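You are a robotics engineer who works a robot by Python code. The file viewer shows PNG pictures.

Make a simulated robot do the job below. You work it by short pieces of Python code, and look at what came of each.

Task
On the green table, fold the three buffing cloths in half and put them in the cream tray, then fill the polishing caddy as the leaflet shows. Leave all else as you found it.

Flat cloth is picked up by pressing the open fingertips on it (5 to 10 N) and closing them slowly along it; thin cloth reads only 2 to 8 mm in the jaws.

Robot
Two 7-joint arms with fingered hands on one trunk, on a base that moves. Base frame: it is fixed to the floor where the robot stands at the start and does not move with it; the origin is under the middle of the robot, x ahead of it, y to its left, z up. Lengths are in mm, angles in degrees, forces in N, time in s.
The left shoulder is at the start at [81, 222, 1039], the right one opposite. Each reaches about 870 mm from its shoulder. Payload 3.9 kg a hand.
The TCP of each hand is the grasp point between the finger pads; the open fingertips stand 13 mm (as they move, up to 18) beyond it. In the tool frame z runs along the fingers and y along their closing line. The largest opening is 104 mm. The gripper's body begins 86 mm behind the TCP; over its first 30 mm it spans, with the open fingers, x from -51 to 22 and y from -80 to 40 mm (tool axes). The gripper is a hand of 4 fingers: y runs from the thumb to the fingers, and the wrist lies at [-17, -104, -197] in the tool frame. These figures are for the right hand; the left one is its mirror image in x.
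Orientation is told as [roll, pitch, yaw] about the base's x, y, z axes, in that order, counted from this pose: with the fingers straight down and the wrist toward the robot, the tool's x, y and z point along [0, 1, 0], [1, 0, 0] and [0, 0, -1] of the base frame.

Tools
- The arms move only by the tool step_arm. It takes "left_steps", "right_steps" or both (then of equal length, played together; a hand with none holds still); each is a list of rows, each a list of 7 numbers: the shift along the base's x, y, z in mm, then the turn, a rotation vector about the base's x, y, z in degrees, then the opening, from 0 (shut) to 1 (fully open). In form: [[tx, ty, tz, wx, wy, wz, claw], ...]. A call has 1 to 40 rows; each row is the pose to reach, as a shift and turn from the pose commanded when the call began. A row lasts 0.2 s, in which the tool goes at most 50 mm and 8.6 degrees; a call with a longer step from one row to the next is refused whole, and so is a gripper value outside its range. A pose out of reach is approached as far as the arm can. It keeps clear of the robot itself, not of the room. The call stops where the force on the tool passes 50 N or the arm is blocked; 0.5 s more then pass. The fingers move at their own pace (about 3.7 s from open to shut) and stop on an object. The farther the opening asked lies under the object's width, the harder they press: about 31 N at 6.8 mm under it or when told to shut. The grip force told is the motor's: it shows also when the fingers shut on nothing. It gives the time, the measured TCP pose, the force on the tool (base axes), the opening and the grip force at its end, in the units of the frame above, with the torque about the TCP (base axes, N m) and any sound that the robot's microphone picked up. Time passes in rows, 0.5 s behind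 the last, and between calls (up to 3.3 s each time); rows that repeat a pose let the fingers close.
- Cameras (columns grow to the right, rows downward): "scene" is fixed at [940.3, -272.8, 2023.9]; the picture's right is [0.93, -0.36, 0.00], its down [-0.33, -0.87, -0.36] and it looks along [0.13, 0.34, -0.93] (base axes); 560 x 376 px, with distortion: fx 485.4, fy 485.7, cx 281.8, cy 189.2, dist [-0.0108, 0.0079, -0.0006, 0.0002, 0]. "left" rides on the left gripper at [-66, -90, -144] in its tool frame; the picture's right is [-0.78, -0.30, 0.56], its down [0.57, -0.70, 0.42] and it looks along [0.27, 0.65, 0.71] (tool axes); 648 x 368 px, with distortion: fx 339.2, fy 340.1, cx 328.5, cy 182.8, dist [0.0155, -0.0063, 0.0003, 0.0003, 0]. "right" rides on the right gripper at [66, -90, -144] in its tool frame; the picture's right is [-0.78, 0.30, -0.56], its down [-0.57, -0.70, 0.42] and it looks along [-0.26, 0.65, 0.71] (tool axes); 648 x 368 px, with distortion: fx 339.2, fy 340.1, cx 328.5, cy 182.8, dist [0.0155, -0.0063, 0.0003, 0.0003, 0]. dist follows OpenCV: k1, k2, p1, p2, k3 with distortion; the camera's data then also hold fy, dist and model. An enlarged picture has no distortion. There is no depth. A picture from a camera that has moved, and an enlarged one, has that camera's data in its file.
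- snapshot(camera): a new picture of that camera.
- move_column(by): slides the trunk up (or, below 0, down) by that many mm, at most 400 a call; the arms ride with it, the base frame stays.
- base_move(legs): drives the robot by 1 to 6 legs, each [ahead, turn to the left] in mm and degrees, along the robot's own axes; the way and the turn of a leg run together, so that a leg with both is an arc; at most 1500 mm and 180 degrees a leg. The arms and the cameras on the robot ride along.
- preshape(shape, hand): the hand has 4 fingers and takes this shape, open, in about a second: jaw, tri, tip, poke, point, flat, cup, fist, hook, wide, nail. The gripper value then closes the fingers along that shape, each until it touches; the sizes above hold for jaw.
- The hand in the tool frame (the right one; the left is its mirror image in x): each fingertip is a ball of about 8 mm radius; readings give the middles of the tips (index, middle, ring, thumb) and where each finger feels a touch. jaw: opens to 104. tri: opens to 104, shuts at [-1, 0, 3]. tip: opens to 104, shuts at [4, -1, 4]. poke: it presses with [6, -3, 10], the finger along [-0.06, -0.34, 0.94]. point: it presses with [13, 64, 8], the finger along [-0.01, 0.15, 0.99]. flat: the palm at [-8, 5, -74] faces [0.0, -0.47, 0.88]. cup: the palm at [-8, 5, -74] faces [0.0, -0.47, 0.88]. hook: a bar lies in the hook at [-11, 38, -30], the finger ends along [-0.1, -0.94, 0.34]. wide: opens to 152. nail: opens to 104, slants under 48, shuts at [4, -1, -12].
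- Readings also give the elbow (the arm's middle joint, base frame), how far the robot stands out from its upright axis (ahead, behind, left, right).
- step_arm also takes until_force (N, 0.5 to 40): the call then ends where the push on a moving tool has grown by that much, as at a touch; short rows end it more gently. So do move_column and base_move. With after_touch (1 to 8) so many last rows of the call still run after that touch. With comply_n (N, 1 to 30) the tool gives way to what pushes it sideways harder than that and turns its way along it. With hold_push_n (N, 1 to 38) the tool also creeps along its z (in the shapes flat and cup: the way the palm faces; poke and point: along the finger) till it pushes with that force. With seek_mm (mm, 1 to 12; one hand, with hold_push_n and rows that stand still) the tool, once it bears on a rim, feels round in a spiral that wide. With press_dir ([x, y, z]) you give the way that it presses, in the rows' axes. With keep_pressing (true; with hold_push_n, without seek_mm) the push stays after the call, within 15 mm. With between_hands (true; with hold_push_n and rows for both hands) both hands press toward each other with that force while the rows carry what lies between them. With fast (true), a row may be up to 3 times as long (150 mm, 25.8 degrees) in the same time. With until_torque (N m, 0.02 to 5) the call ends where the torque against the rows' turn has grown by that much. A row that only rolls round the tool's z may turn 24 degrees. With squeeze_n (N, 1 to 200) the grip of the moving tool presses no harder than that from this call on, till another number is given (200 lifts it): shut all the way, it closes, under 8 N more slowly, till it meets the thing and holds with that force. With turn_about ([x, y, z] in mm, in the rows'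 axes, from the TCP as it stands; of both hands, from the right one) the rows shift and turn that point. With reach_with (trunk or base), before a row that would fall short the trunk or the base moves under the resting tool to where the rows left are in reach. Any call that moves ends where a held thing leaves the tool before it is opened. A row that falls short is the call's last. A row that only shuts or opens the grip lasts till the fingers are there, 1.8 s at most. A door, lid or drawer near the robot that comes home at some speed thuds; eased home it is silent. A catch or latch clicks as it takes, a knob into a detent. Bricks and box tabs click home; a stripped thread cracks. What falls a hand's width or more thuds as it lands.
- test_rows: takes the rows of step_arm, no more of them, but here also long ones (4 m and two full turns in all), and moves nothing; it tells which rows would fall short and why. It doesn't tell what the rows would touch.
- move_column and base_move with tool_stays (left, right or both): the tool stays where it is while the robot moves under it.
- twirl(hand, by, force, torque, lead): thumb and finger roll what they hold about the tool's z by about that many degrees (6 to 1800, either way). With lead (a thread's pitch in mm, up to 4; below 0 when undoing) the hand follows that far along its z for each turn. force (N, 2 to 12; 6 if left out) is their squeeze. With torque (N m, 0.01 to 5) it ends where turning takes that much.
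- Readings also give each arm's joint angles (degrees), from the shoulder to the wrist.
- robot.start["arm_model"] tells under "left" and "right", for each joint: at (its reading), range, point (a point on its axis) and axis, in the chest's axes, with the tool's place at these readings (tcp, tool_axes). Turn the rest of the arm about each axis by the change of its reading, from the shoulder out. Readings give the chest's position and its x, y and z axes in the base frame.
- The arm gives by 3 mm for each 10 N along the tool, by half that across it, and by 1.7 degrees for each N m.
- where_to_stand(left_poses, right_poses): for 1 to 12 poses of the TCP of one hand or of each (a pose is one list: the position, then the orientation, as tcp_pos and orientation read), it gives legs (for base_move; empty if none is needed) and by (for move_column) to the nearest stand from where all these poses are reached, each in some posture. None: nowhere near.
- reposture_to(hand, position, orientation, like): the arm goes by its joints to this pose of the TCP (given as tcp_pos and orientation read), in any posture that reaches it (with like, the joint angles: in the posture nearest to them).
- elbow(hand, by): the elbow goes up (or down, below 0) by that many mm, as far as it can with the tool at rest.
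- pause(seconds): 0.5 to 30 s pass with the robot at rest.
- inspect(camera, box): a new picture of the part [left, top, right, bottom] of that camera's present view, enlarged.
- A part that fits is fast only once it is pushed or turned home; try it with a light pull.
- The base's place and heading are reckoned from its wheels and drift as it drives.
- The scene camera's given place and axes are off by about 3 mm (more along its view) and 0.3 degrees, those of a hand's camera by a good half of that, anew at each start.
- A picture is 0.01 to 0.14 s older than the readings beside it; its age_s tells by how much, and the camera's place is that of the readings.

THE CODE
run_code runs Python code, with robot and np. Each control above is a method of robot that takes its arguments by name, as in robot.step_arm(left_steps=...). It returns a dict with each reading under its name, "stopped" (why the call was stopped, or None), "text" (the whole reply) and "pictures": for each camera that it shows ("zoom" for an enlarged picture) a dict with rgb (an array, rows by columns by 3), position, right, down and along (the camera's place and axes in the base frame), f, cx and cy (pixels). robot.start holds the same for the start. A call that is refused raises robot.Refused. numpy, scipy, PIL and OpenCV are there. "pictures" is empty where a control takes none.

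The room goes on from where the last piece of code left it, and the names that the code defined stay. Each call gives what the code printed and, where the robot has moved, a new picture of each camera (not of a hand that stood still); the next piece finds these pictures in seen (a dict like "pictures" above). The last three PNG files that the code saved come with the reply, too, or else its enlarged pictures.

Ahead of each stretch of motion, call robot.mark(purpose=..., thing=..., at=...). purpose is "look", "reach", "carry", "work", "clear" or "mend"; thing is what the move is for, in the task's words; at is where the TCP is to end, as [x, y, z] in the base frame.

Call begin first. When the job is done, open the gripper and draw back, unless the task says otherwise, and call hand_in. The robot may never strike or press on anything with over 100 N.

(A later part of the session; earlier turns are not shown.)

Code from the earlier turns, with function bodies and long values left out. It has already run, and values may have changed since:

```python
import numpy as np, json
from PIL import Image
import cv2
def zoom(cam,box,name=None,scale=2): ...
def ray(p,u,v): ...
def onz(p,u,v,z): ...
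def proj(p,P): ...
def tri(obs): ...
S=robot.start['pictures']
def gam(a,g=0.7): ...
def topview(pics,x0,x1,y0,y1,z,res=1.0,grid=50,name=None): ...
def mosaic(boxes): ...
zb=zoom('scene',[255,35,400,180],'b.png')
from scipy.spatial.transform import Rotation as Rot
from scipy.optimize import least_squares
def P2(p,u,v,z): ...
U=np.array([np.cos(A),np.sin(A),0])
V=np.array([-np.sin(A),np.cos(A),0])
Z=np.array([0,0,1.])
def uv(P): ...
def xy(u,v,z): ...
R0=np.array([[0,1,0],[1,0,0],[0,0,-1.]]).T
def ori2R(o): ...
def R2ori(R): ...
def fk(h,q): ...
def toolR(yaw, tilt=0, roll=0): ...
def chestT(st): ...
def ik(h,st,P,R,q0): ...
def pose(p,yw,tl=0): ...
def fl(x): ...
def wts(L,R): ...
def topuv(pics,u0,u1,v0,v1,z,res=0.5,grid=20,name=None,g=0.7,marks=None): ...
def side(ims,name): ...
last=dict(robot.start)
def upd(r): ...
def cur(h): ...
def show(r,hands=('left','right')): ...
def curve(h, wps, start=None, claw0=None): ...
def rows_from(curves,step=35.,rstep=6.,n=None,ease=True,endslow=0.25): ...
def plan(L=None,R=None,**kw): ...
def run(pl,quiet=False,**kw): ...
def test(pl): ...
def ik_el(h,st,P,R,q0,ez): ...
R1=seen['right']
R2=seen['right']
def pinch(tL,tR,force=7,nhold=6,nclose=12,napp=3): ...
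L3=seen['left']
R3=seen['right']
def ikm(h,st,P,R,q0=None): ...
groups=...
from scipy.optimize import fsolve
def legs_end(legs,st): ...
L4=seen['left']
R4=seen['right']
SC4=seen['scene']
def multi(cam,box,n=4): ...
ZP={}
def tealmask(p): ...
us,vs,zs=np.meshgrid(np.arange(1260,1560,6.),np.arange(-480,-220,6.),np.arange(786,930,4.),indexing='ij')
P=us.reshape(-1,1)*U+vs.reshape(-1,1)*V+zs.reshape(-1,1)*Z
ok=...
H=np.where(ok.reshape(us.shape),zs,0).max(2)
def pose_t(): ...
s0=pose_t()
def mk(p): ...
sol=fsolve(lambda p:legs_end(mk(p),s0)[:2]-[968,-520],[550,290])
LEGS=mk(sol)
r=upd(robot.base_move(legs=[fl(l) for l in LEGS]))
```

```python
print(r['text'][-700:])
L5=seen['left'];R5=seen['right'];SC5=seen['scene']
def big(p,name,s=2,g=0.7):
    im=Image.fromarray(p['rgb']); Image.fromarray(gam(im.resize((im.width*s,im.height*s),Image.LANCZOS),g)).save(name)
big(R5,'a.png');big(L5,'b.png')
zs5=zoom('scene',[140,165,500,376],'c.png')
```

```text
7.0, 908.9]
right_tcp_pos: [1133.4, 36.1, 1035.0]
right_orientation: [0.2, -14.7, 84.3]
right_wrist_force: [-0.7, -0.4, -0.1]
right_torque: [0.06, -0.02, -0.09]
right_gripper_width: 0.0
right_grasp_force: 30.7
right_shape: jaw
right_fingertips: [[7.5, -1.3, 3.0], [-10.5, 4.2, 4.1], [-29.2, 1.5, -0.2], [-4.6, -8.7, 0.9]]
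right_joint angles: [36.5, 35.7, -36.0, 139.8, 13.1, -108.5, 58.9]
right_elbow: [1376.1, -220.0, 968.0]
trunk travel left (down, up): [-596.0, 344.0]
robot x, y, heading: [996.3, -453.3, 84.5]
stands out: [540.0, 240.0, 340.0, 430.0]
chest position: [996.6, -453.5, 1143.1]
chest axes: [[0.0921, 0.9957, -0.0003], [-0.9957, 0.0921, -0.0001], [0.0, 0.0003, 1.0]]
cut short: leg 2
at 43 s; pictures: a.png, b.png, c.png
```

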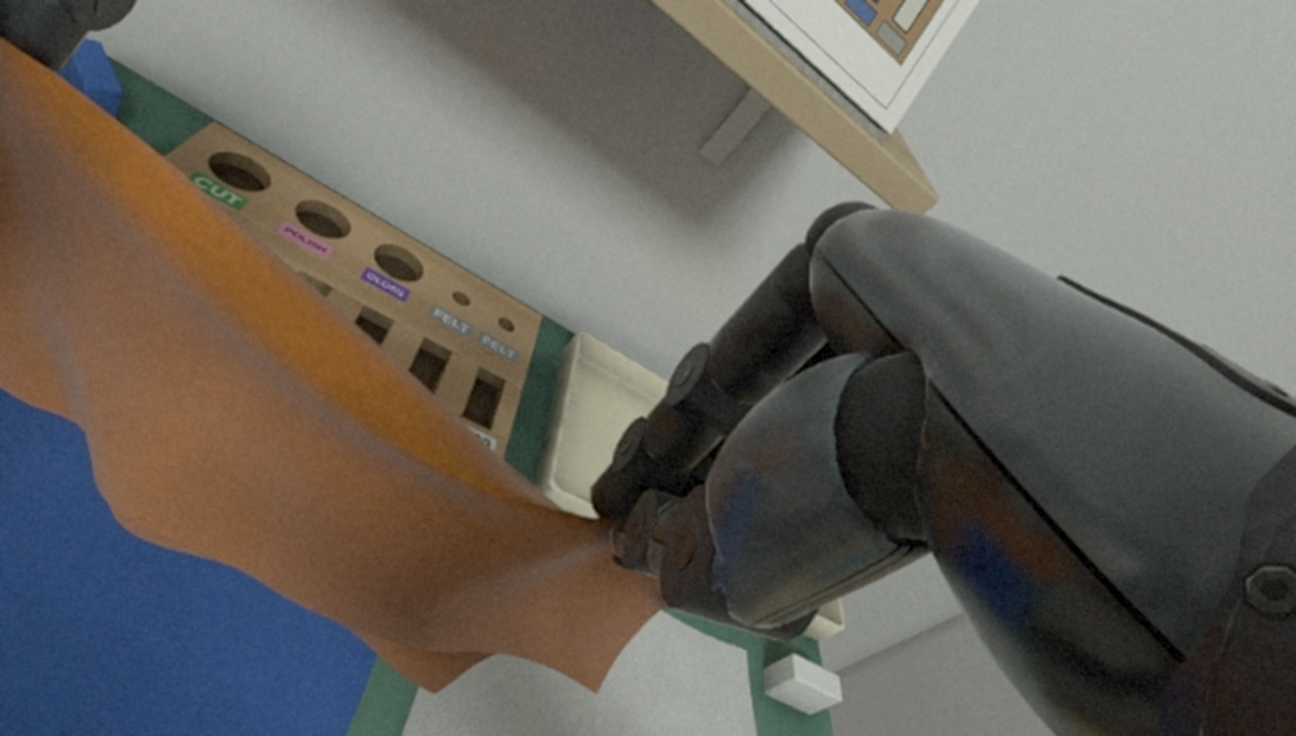

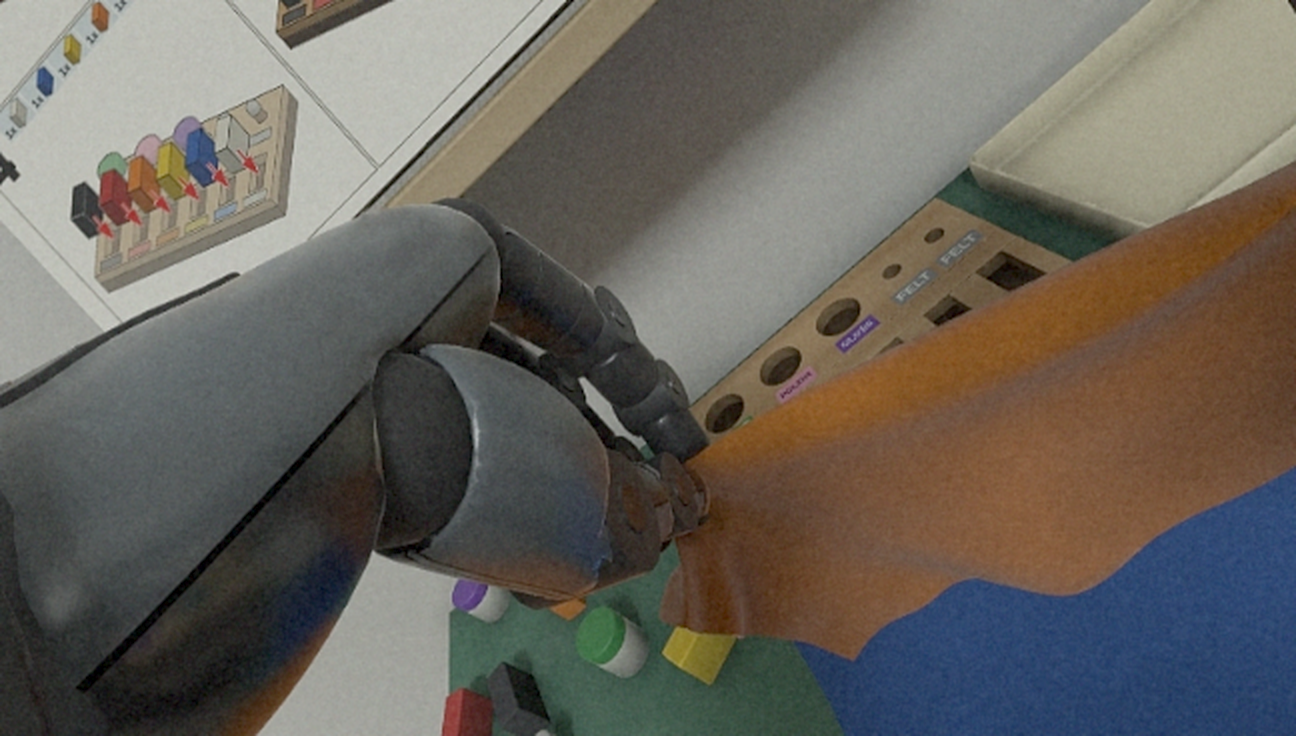

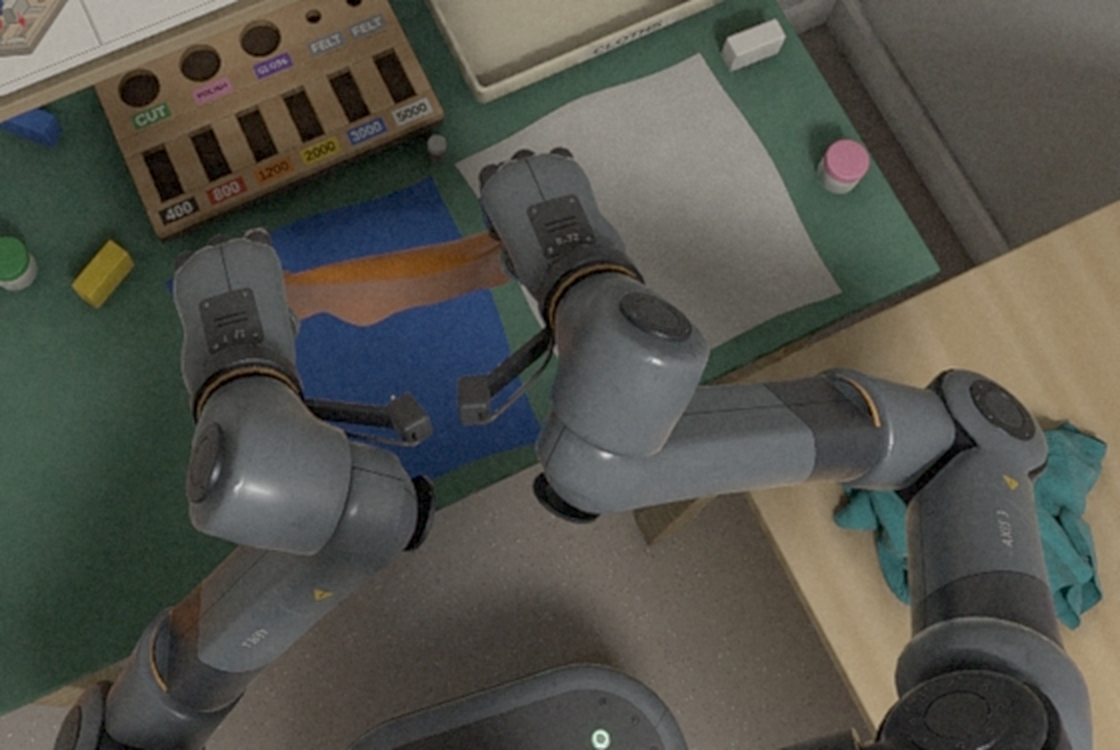

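```python
ZC=805.5
MAP=[SC4]+list(ZP.values())
ims=[topuv(p,850,1250,120,350,ZC,0.5,20) for p in (MAP,[R5],[L5])]
o=Image.new('RGB',(1600,920)); o.paste(ims[0],(0,0)); o.paste(ims[1],(800,0)); o.paste(ims[2],(0,460)); o.save('a.png')
print('shelf corner top', tri([(R5,938/2,200/2),(zb,478/2,349/2)]), uv(tri([(R5,938/2,200/2),(zb,478/2,349/2)])[0]))
def onv(p,u_,v_,vv):
    o,w=ray(p,u_,v_); return uv(o+w*(vv-o@V)/(w@V))
print('bracket foot',onv(R5,710/2,158/2,352),onv(R5,760/2,100/2,352),'start-left view',onv(L3,66,88,352))
zz=zoom('right',[300,0,480,120],'b.png')
```

```text
shelf corner top (array([1211. ,  216.7, 1112.5]), [12.1, 12.1]) [1222.1  141.3 1112.5]
bracket foot [1209.   352.   996.4] [1208.9  352.  1051.8] start-left view [1150.7  352.   996.7]
at 43 s; pictures: a.png, b.png
```

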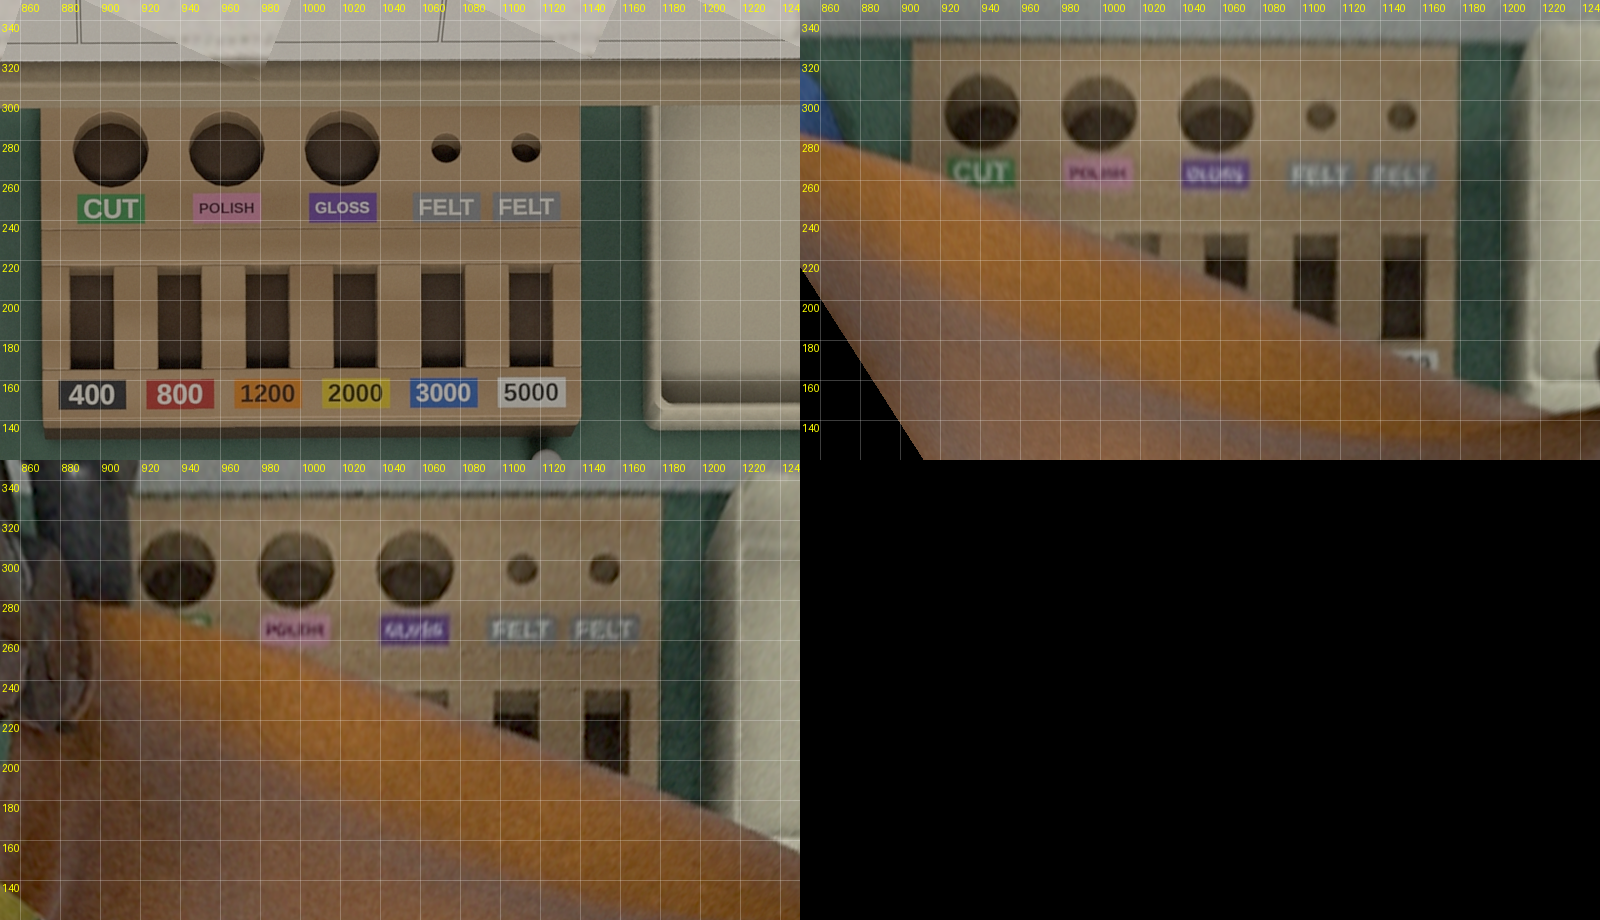

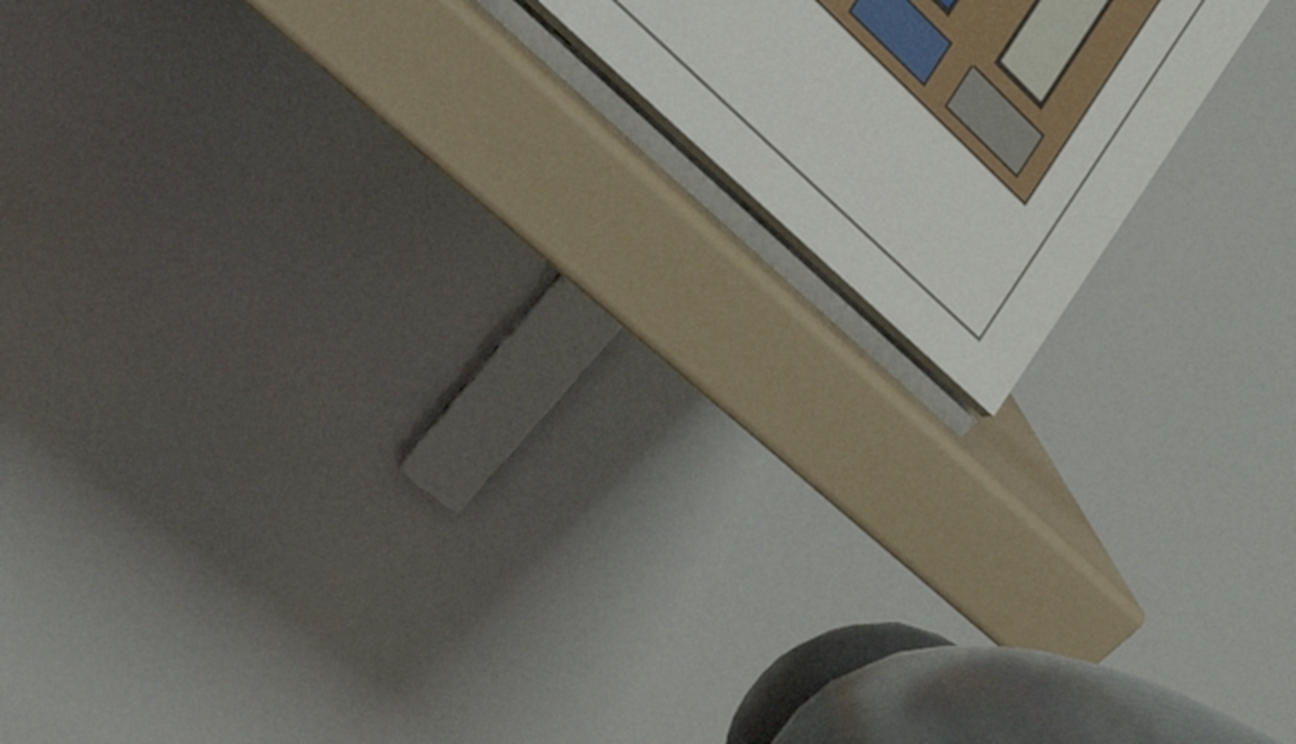

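```python
LM={'cut':(905.3,275.5),'pol':(963.3,276),'glo':(1021.3,276),'f1':(1073,276),'f2':(1113,276.2),'s6a':(1104.5,217.5),'s6b':(1126.5,217.5),'s6c':(1126.5,166)}
def mp(u,v,z): return u*U+v*V+z*Z
def r2px(p,x,y): return proj(p,mp(850+.5*x,350-.5*y,ZC))[0]
obsR=[(mp(*LM[k],ZC),r2px(R5,*q)) for k,q in dict(cut=(182,112.5),pol=(299.5,113.5),glo=(416,114),f1=(521,115),f2=(602.5,115.5),s6a=(582,234),s6b=(627,234),s6c=(626,339)).items()]
obsL=[(mp(*LM[k],ZC),r2px(L5,*q)) for k,q in dict(cut=(177.5,109.5),pol=(296.5,110),glo=(415,109.5),f1=(522,109),f2=(604.5,109.5),s6a=(584,230),s6b=(630,230)).items()]
obsR+=[(mp(1383,107,783),np.array([746,651])/2)]
obsL+=[(mp(558.6,348,782),np.array([450,610])/2)]
C0=mp(1000,150,0)
def Tm(P,x):
    return Rot.from_euler('z',x[2],degrees=True).apply(np.array(P)-C0)+C0+mp(x[0],x[1],x[3])
for p,ob in((R5,obsR),(L5,obsL)):
    s=least_squares(lambda x:np.concatenate([proj(p,Tm(P,x))[0]-q for P,q in ob]),[35,15,0,0]); print(s.x.round(2),np.abs(s.fun).max().round(2))
groups['tray']=[('left',(1230,175,925),90,25),('left',(1230,283,805),85,28),('right',(1414,175,925),90,22),('right',(1414,283,805),90,20)]
for s3 in [(953,-389,81),(958,-360,81),(960,-400,74),(985,-400,82),(965,-370,76)]:
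    out=[]
    for g,ps in groups.items():
        out.append((g,[round(min(ikm(h,s3+(zz,),xy(*p),toolR(y,t))[0] for h,p,y,t in ps)) for zz in (1080,1140,1200,1260,1300)]))
    print(s3,out)
```

```text
[34.03 13.28 -1.27  3.37] 1.01
[35.73 14.49 -0.3   3.47] 1.75
(953, -389, 81) [('tray', [20, 13, -3, -30, -50]), ('white', [4, 9, 3, 15, 18]), ('blue', [0, 3, 7, 12, 17])]
(958, -360, 81) [('tray', [15, 17, 11, -12, -33]), ('white', [0, 7, 10, 15, 15]), ('blue', [0, 2, 4, 10, 15])]
(960, -400, 74) [('tray', [16, 19, 11, -9, -30]), ('white', [6, 7, 11, 17, 14]), ('blue', [-3, 1, 3, 7, 13])]
(985, -400, 82) [('tray', [18, 17, 5, -20, -41]), ('white', [2, 9, 12, 14, 20]), ('blue', [0, 2, 5, 10, 14])]
(965, -370, 76) [('tray', [11, 17, 17, 0, -18]), ('white', [3, 4, 12, 15, 17]), ('blue', [-13, -2, 2, 6, 11])]
at 43 s; pictures: none, as the robot has not moved
```

```python
XF=np.array([35.,14.,-0.6,0.])
def uv0(P): P=np.array(P); return np.array([P@U,P@V,P[2]])
def Tinv(P,x): return Rot.from_euler('z',-x[2],degrees=True).apply(np.array(P,float)-C0-mp(x[0],x[1],x[3]))+C0
def xy(u,v,z): return Tm(mp(u,v,z),XF)
def uv(P): return uv0(Tinv(P,XF)).round(1)
def toolR(yaw,tilt=0,roll=0):
    return Rot.from_euler('z',yaw+3.55+XF[2],degrees=True).as_matrix()@Rot.from_euler('y',-tilt,degrees=True).as_matrix()@Rot.from_euler('x',roll,degrees=True).as_matrix()@R0
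def fix(p,x=None):
    x=XF if x is None else x
    q=dict(p); Rz=Rot.from_euler('z',-x[2],degrees=True)
    q['position']=Tinv(p['position'],x)
    for k in('right','down','along'): q[k]=Rz.apply(np.array(p[k],float))
    return q
def pose_t():
    x,y,h=last['robot x, y, heading']; a=uv([x,y,0]); return np.array([a[0],a[1],h-3.55-XF[2]])
def chestT(st):
    u,v,hd,z=st
    return xy(u,v,z),Rot.from_euler('z',hd+3.55+XF[2],degrees=True).as_matrix()
print(pose_t(),uv(cur('left')[0]),uv(cur('right')[0]))
Rf=fix(R5); print('shelf corner',uv0(tri([(Rf,938/2,200/2),(zb,478/2,349/2)])[0]),tri([(Rf,938/2,200/2),(zb,478/2,349/2)])[1])
pl=plan(L=[(xy(1130,0,951),toolR(88,24),0)],R=[(xy(1312,0,948),toolR(90,22),0)],step=25)
test(pl)
```

```text
[ 938.4  -528.8    81.55] [ 920.2  -21.5 1037.3] [1100.5  -47.1 1035. ]
shelf corner [1213.90628237  149.82295423 1108.5       ] [0.6, 0.6]
11 rows: every row is in reach
left fingertips at the last pose, as now bent (base frame): [[1168.0, 100.0, 955.0], [1149.0, 88.0, 947.0], [1130.0, 88.0, 953.0], [1162.0, 87.0, 951.0]]
right fingertips at the last pose, as now bent (base frame): [[1335.0, 93.0, 945.0], [1353.0, 99.0, 946.0], [1371.0, 96.0, 949.0], [1347.0, 87.0, 944.0]]
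at 43 s; pictures: scene
```

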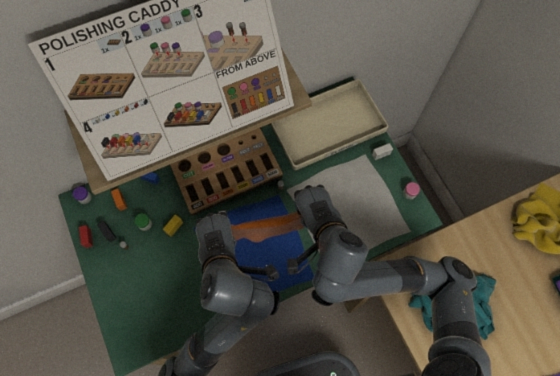

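```python
robot.mark(purpose='carry',thing='orange buffing cloth',at=fl(xy(1414,283,805)))
r=run(pl)
```

```text
t 45.9 stopped None
left uv [ 1.1303e+03 -4.0000e-01  9.5140e+02] ori [-0.2, -24.1, 91.2] F [0.7, -0.2, -0.7] w 0.0 g 31.0 q [42, 1, -58, 97, -23, -97, 70] elb [802.0, -231.0, 935.0]
right uv [ 1.3125e+03 -5.0000e-01  9.4810e+02] ori [0.0, -21.9, 92.8] F [-1.1, -0.6, 0.0] w 0.0 g 31.5 q [1, 50, -4, 128, 29, -58, 29] elb [1393.0, -488.0, 957.0]
   left joints allow a turn about the tool's z of [270.0, -30.0]
   right joints allow a turn about the tool's z of [20.0, -220.0]
at 46 s; pictures: scene, right, left
```

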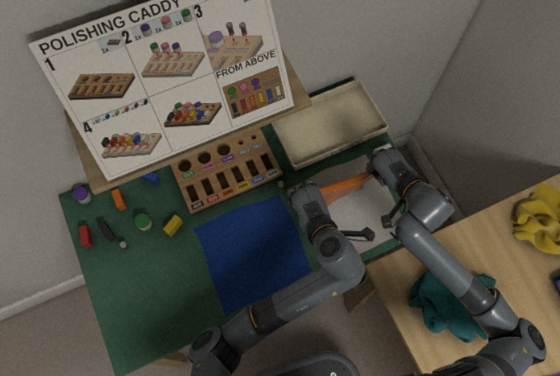

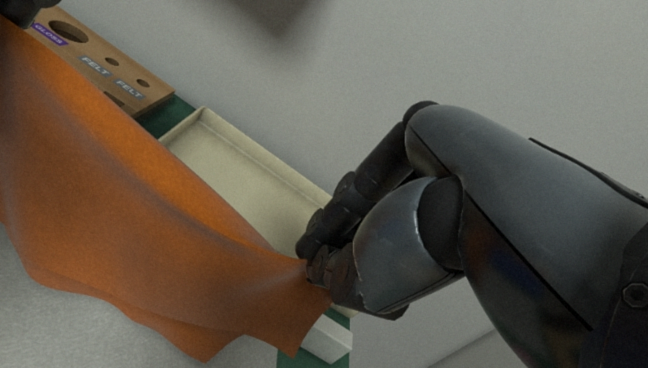

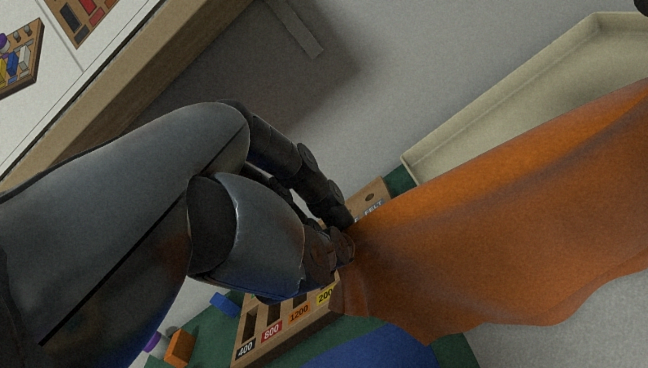

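```python
np.set_printoptions(suppress=True,linewidth=200)
r=upd(robot.base_move(legs=[[135,0]])); show(r); print(pose_t(),r['stands out'])
```

```text
t 48.6 stopped None
left uv [1147.3  134.4  951.7] ori [-0.1, -24.1, 91.1] F [0.5, -0.3, -0.7] w 0.0 g 30.7 q [42, 1, -58, 97, -23, -97, 70] elb [820.0, -96.0, 935.0]
right uv [1329.5  134.8  948.9] ori [-0.1, -22.0, 92.9] F [-1.0, -0.8, 0.1] w 0.0 g 30.7 q [2, 50, -5, 128, 29, -58, 29] elb [1411.0, -351.0, 957.0]
[ 957.2  -396.3    81.85] [610.0, 240.0, 290.0, 520.0]
at 49 s; pictures: scene, right, left
```

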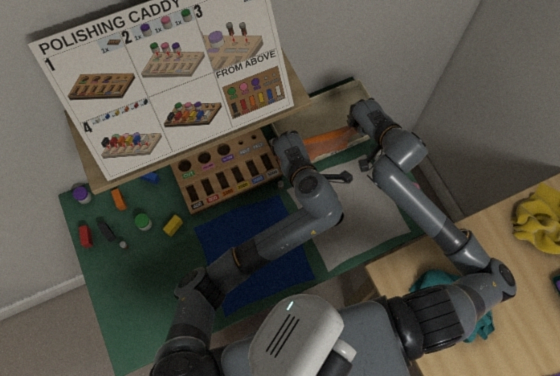

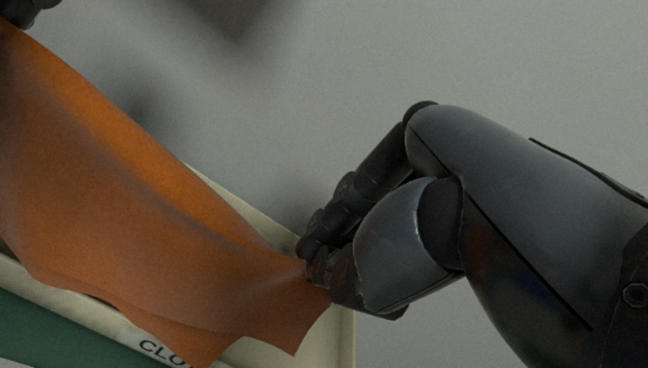

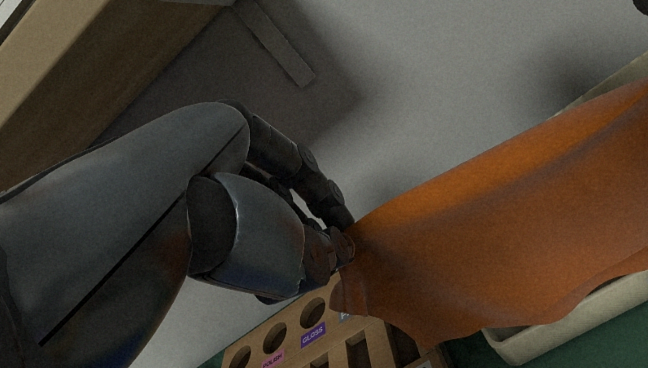

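```python
L6=seen['left'];R6=seen['right']
big(R6,'a.png');big(L6,'b.png')
zs6=zoom('scene',[260,85,410,185],'c.png')
```

```text
at 50 s; pictures: a.png, b.png, c.png
```

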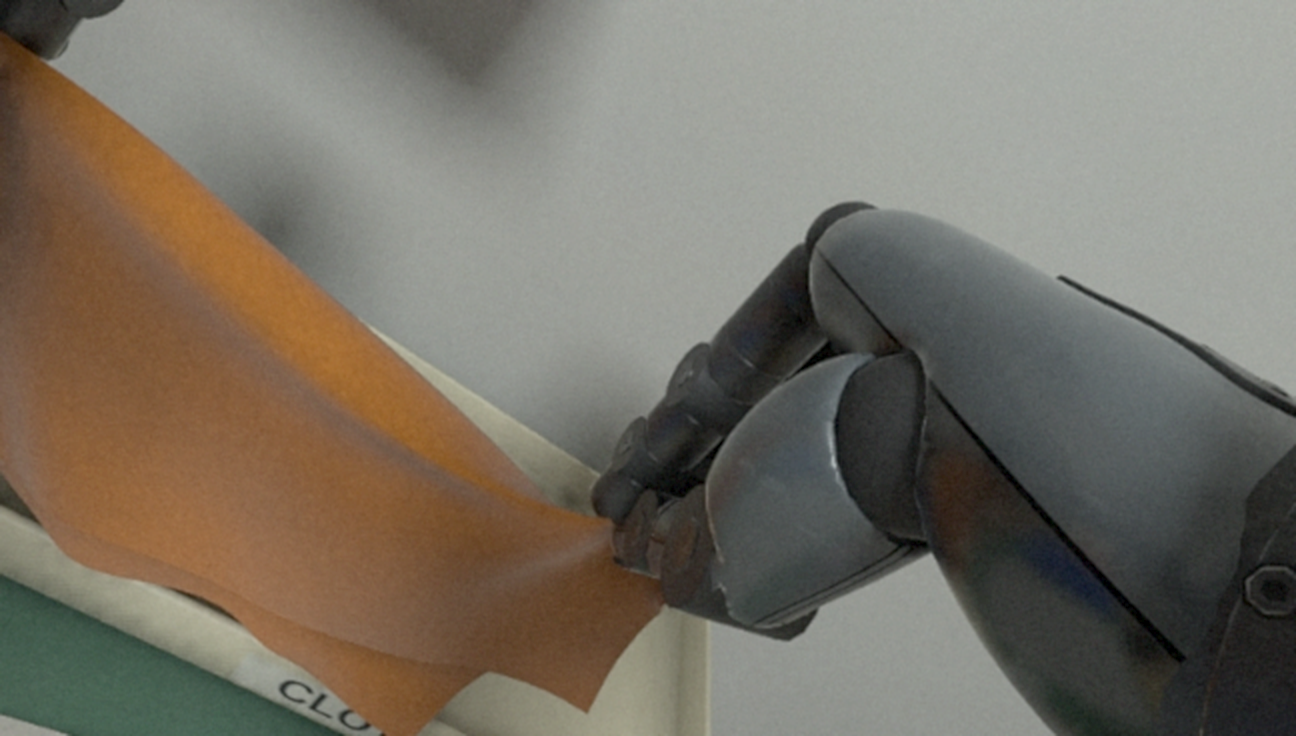

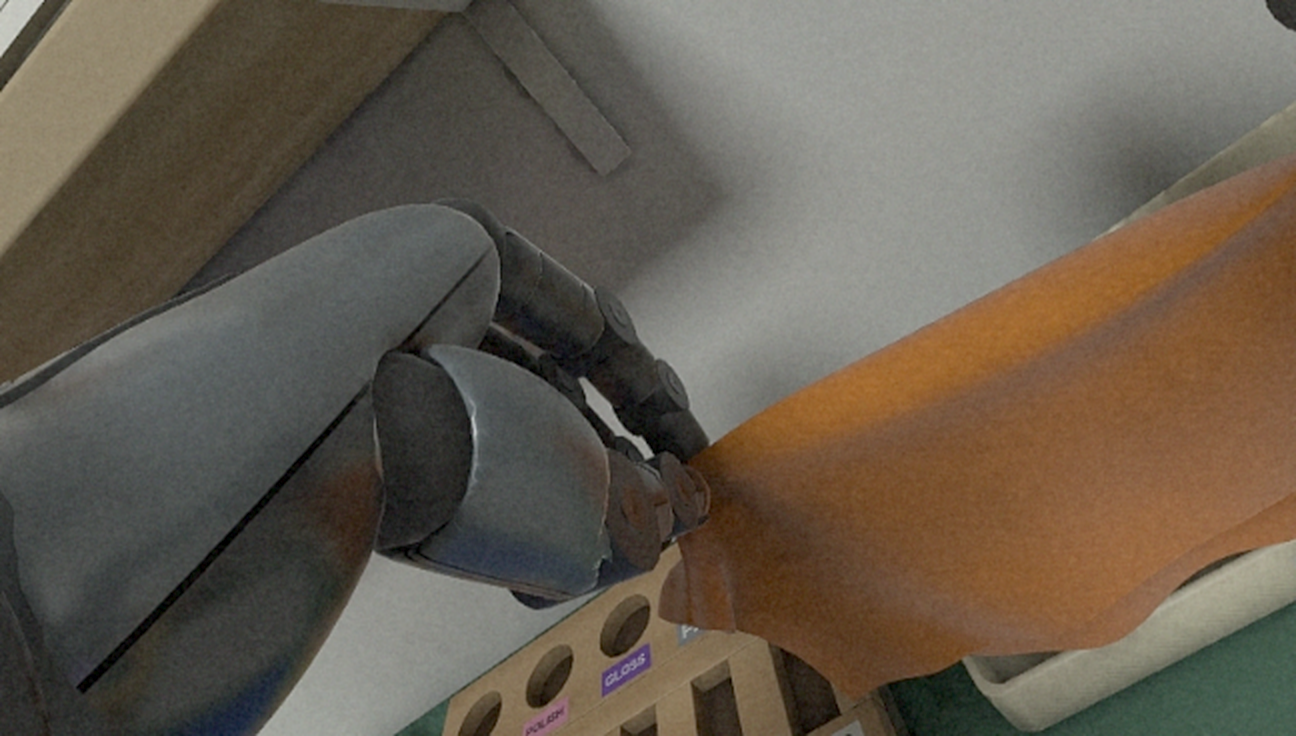

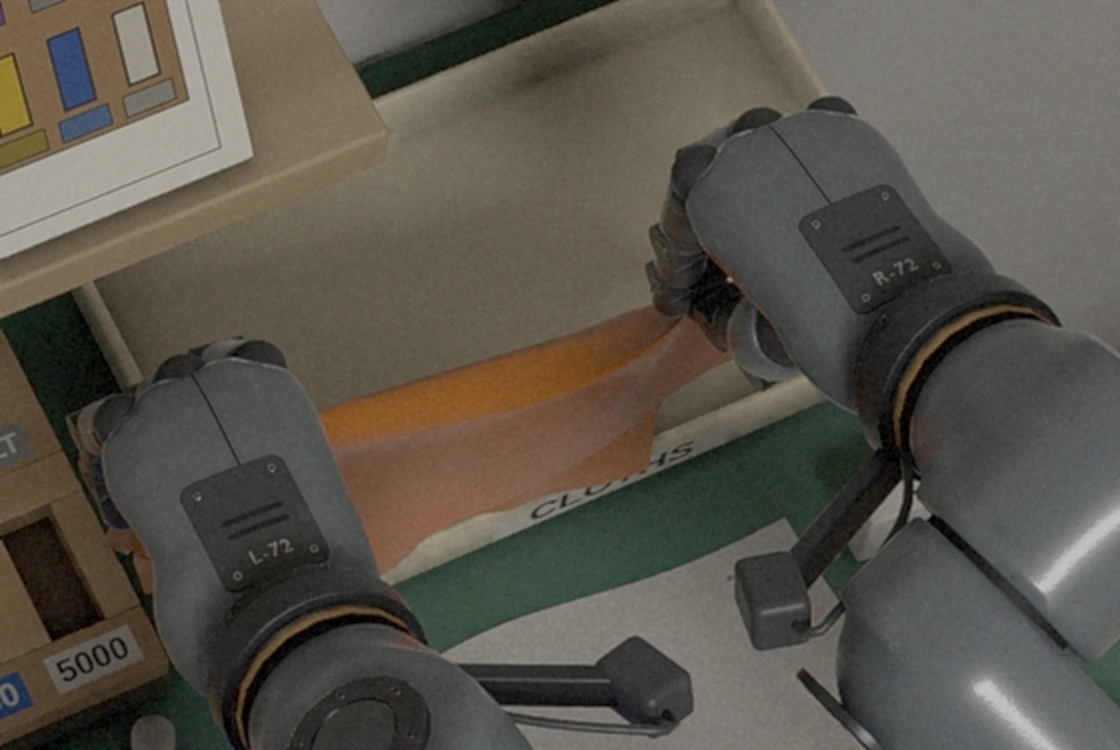

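```python
Lf=fix(L6);Rf=fix(R6)
def T2(*obs):
    X,e=tri([(p,(u+.5)/2-.5,(v+.5)/2-.5) for p,u,v in obs]); return uv0(X).round(1),e
print('far right corner',T2((Rf,408,745),(zs6,652,470)))
print('kink',T2((Rf,60,555),(Lf,1120,640),(zs6,465,517)))
print('cross',T2((Rf,240,622),(zs6,555,488)))
print('near edge x far edge',T2((Rf,487,673),(zs6,662,398)))
print('tray FL bottom',uv0(P2(Lf,1030,731,783)),'FL top',uv0(P2(Lf,990,697,812)))
side([topuv([p],1050,1500,90,350,z_,0.6,20) for p,z_ in ((Lf,808),(Rf,812))],'a.png')
topuv(MAP,1050,1500,90,350,812,0.6,20,'b.png')
```

```text
far right corner (array([1339.1,  140.4,  797. ]), [0.5, 0.5])
kink (array([1228. ,  100.8,  886.9]), [6.6, 14.2, 19.1])
cross (array([1269.6,  106.5,  886.1]), [8.6, 8.6])
near edge x far edge (array([1341.8,  148. ,  841.2]), [0.5, 0.5])
tray FL bottom [1178.40920849  141.00488052  783.        ] FL top [1176.22538841  139.5770956   812.        ]
at 50 s; pictures: a.png, b.png
```

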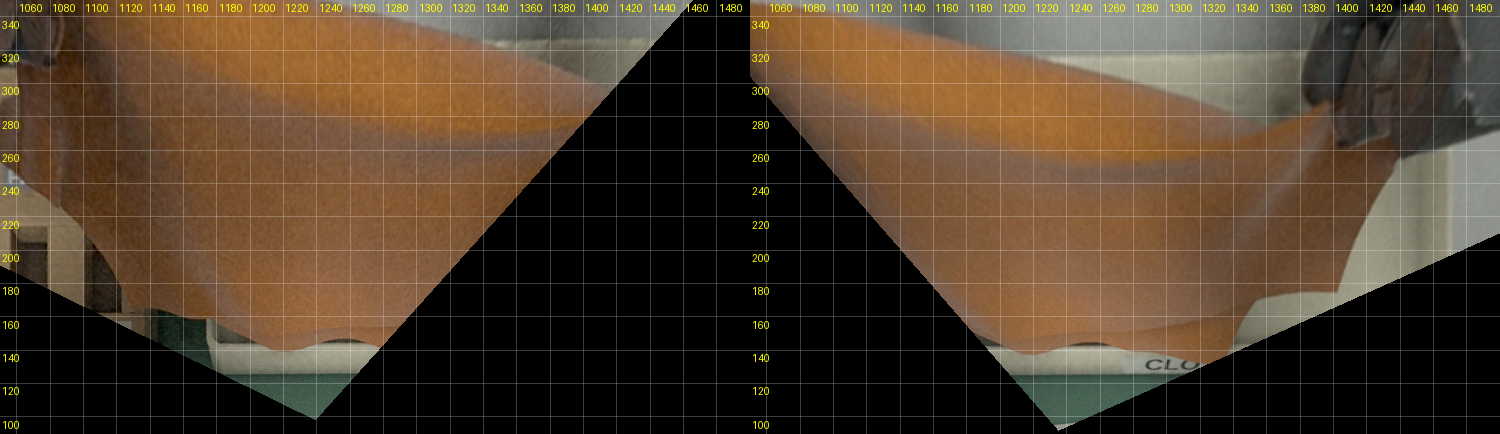

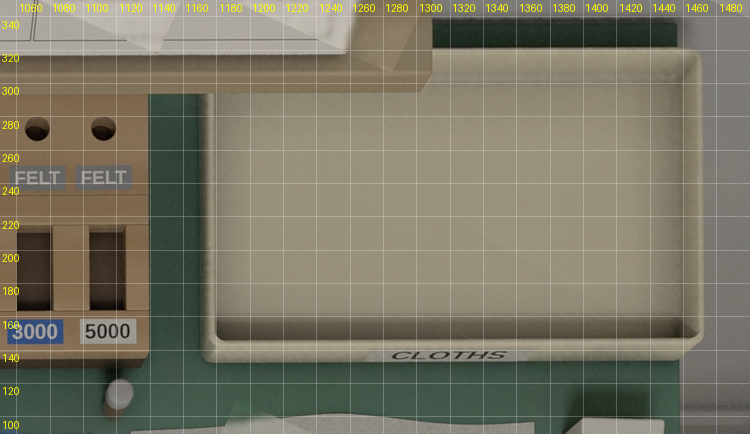

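```python
def traypath(dz=0,tl=16,vend=272,yawL=88):
    W=[(1322,130,935,24),(1322,150,893,23),(1322,225,872,20),(1322,vend-8,830+dz,tl+1),(1322,vend,806+dz,tl)]
    L=[(xy(u-90.5,v,z+1.5),toolR(yawL,t),0) for u,v,z,t in W]
    R=[(xy(u+90.5,v,z-1.5),toolR(90,t),0) for u,v,z,t in W]
    return L,R
for tl in (10,18,26):
    L,R=traypath(tl=tl); pl=plan(L=L,R=R,step=14); test(pl)
```

```text
23 rows: every row is in reach
left fingertips at the last pose, as now bent (base frame): [[1255.0, 378.0, 807.0], [1237.0, 365.0, 803.0], [1218.0, 365.0, 808.0], [1250.0, 364.0, 807.0]]
right fingertips at the last pose, as now bent (base frame): [[1421.0, 370.0, 801.0], [1439.0, 376.0, 801.0], [1457.0, 374.0, 804.0], [1433.0, 364.0, 801.0]]
23 rows: every row is in reach
left fingertips at the last pose, as now bent (base frame): [[1255.0, 378.0, 809.0], [1237.0, 365.0, 803.0], [1218.0, 365.0, 809.0], [1250.0, 364.0, 807.0]]
right fingertips at the last pose, as now bent (base frame): [[1421.0, 371.0, 801.0], [1439.0, 377.0, 802.0], [1457.0, 373.0, 804.0], [1433.0, 364.0, 800.0]]
23 rows: every row is in reach
left fingertips at the last pose, as now bent (base frame): [[1255.0, 378.0, 812.0], [1237.0, 366.0, 804.0], [1218.0, 365.0, 809.0], [1250.0, 364.0, 807.0]]
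right fingertips at the last pose, as now bent (base frame): [[1421.0, 371.0, 801.0], [1439.0, 377.0, 802.0], [1457.0, 373.0, 805.0], [1433.0, 365.0, 799.0]]
at 50 s; pictures: scene
```

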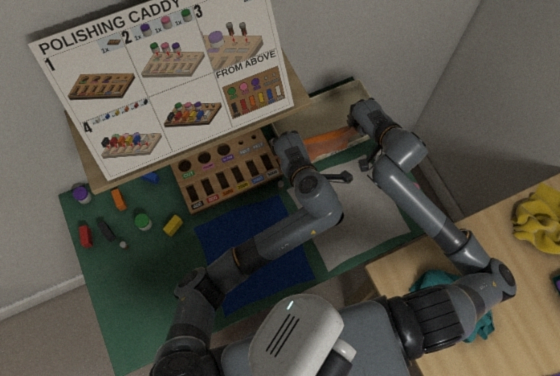

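```python
L,R=traypath(tl=10,vend=274); pl=plan(L=L,R=R,step=14)
robot.mark(purpose='carry',thing='orange buffing cloth',at=fl(R[-1][0]))
r=run(pl)
zs=zoom('scene',[260,70,410,170],'a.png')
```

```text
t 56.8 stopped None
left uv [1231.5  274.1  809. ] ori [0.0, -10.1, 91.0] F [-0.5, -0.5, 3.1] w 0.0 g 31.8 q [84, -13, -107, 29, 55, -53, 92] elb [940.0, -66.0, 1078.0]
right uv [1411.7  274.   806.3] ori [0.2, -10.1, 92.9] F [-0.1, -0.1, 3.3] w 0.0 g 30.7 q [31, 42, -21, 74, 43, -47, 8] elb [1378.0, -210.0, 973.0]
   left joints allow a turn about the tool's z of [50.0, 0.0]
   right joints allow a turn about the tool's z of [10.0, -50.0]
at 57 s; pictures: scene, right, left, a.png
```

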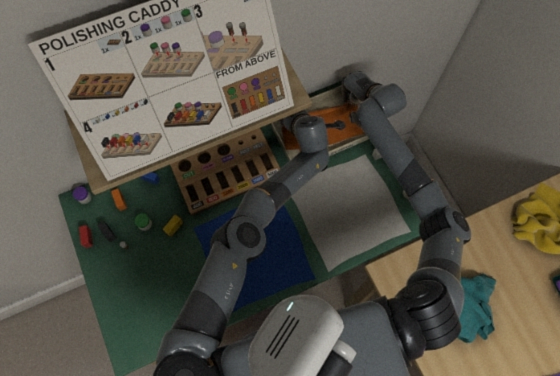

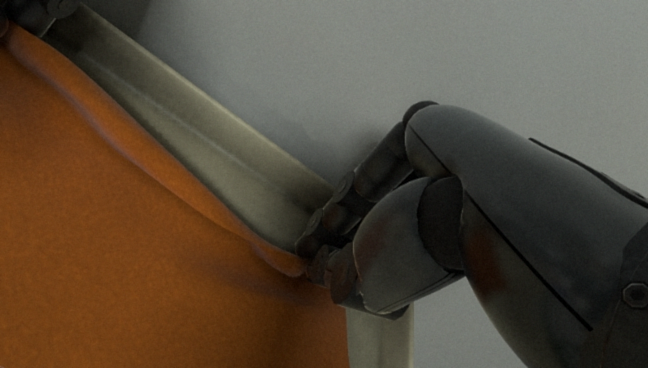

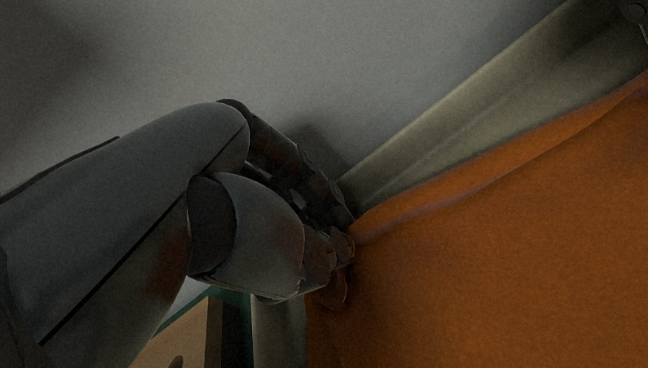

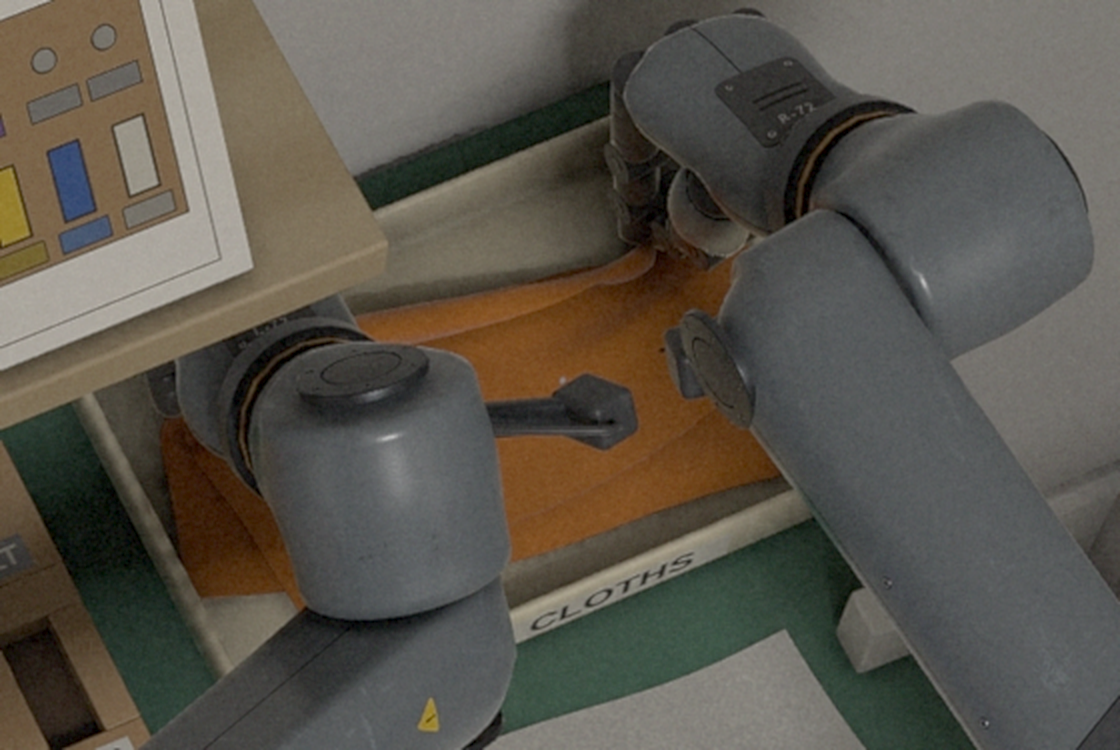

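```python
zs=multi('scene',[275,95,385,172],4)
im=topuv([zs],1150,1490,120,340,793,0.3,20,'a.png',g=0.6)
zoom('left',[240,170,460,368],'b.png')
```

```text
at 57 s; pictures: a.png, b.png
```

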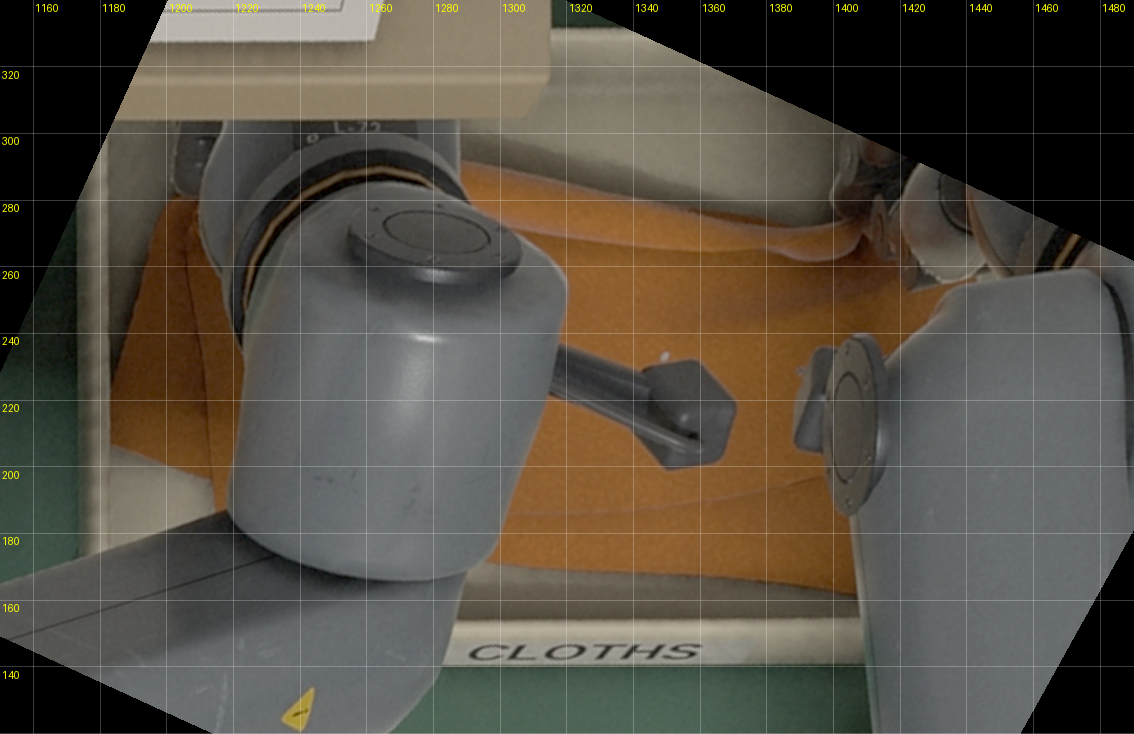

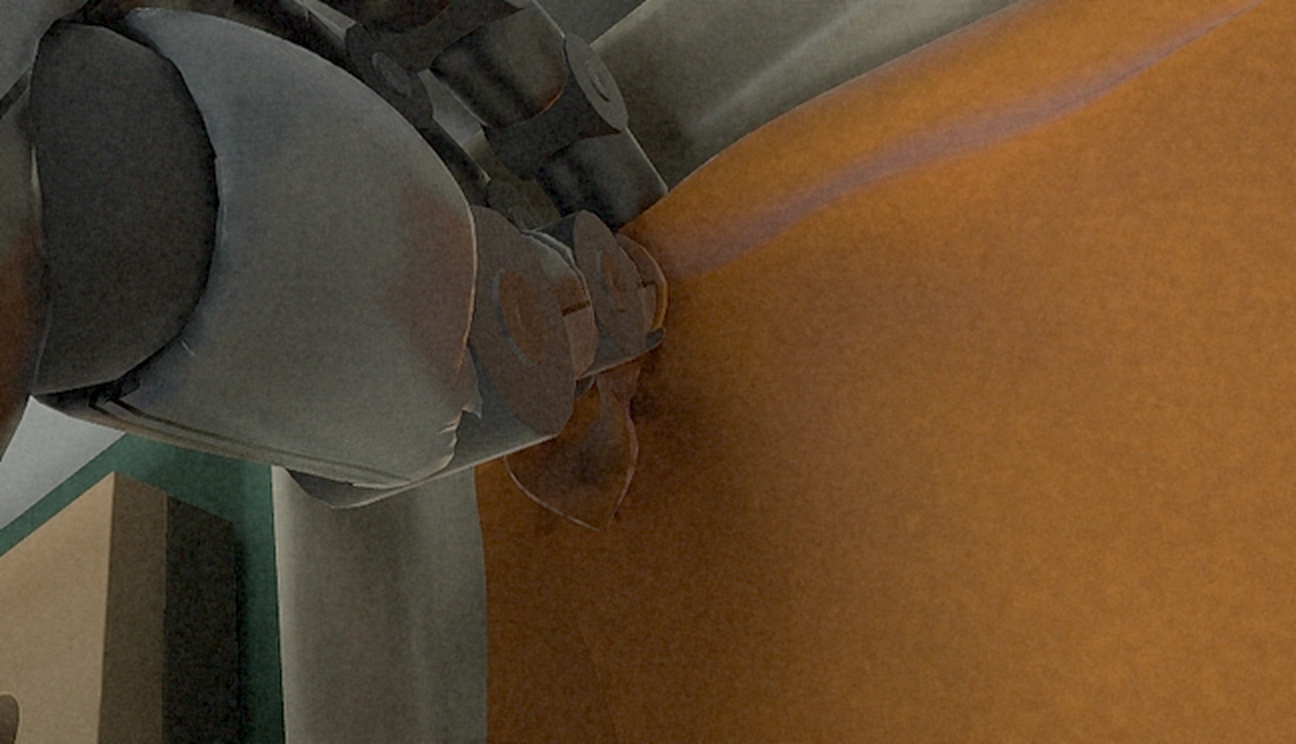

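```python
robot.mark(purpose='clear',thing='orange buffing cloth',at=fl(xy(1420,200,900)))
def both(W,yawL=88,yawR=90,half=90.5,uc=1322):
    L=[(xy(uc-half,v,z+1.5),toolR(yawL,t),c) for v,z,t,c in W]
    R=[(xy(uc+half,v,z-1.5),toolR(yawR,t),c) for v,z,t,c in W]
    return L,R
L,R=both([(274,813,10,0.08),(274,814,10,0.28)]); pl=plan(L=L,R=R,n=7,ease=False)
st={h:(np.array(w[-1][0]),w[-1][1]) for h,w in(('left',L),('right',R))}
L2,R2=both([(281,826,13,0.28),(279,852,18,0.28),(225,890,20,0.3)])
# second part continues from the first within the same call
def chain(parts):
    out={}; prev={}
    for L_,R_,kw in parts:
        cs=[];hs=[]
        for h,w in(('left',L_),('right',R_)):
            if not w: continue
            c=curve(h,prev.get(h,[])+w); cs.append(c[len(prev.get(h,[])):]); hs.append(h); prev[h]=prev.get(h,[])+w
        for h,rows in zip(hs,rows_from(cs,**kw)): out.setdefault(h+'_steps',[]).extend(rows)
    return out
pl=chain([(L,R,dict(n=7,ease=False)),(L2,R2,dict(step=14))]); test(pl)
r=run(pl)
zs=multi('scene',[275,85,395,172],4)
im=topuv([zs],1150,1490,120,340,793,0.3,20,'a.png',g=0.6)
```

```text
17 rows: every row is in reach
left fingertips at the last pose, as now bent (base frame): [[1258.0, 331.0, 892.0], [1239.0, 318.0, 886.0], [1220.0, 318.0, 891.0], [1252.0, 317.0, 890.0]]
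right fingertips at the last pose, as now bent (base frame): [[1425.0, 324.0, 883.0], [1442.0, 330.0, 883.0], [1461.0, 327.0, 887.0], [1436.0, 318.0, 883.0]]
t 61.3 stopped None
left uv [1231.3  226.1  889.5] ori [-0.1, -19.7, 91.1] F [-0.1, -0.1, -0.3] w 31.2 g 0.1 q [93, 5, -102, 69, 39, -72, 111] elb [882.0, -14.0, 1144.0]
right uv [1413.3  225.3  886.2] ori [0.0, -19.8, 93.1] F [-0.3, -0.5, 0.1] w 32.2 g 0.1 q [16, 49, -11, 98, 40, -47, 14] elb [1408.0, -284.0, 966.0]
   left joints allow a turn about the tool's z of [70.0, -30.0]
   right joints allow a turn about the tool's z of [10.0, -120.0]
at 61 s; pictures: scene, right, left, a.png
```

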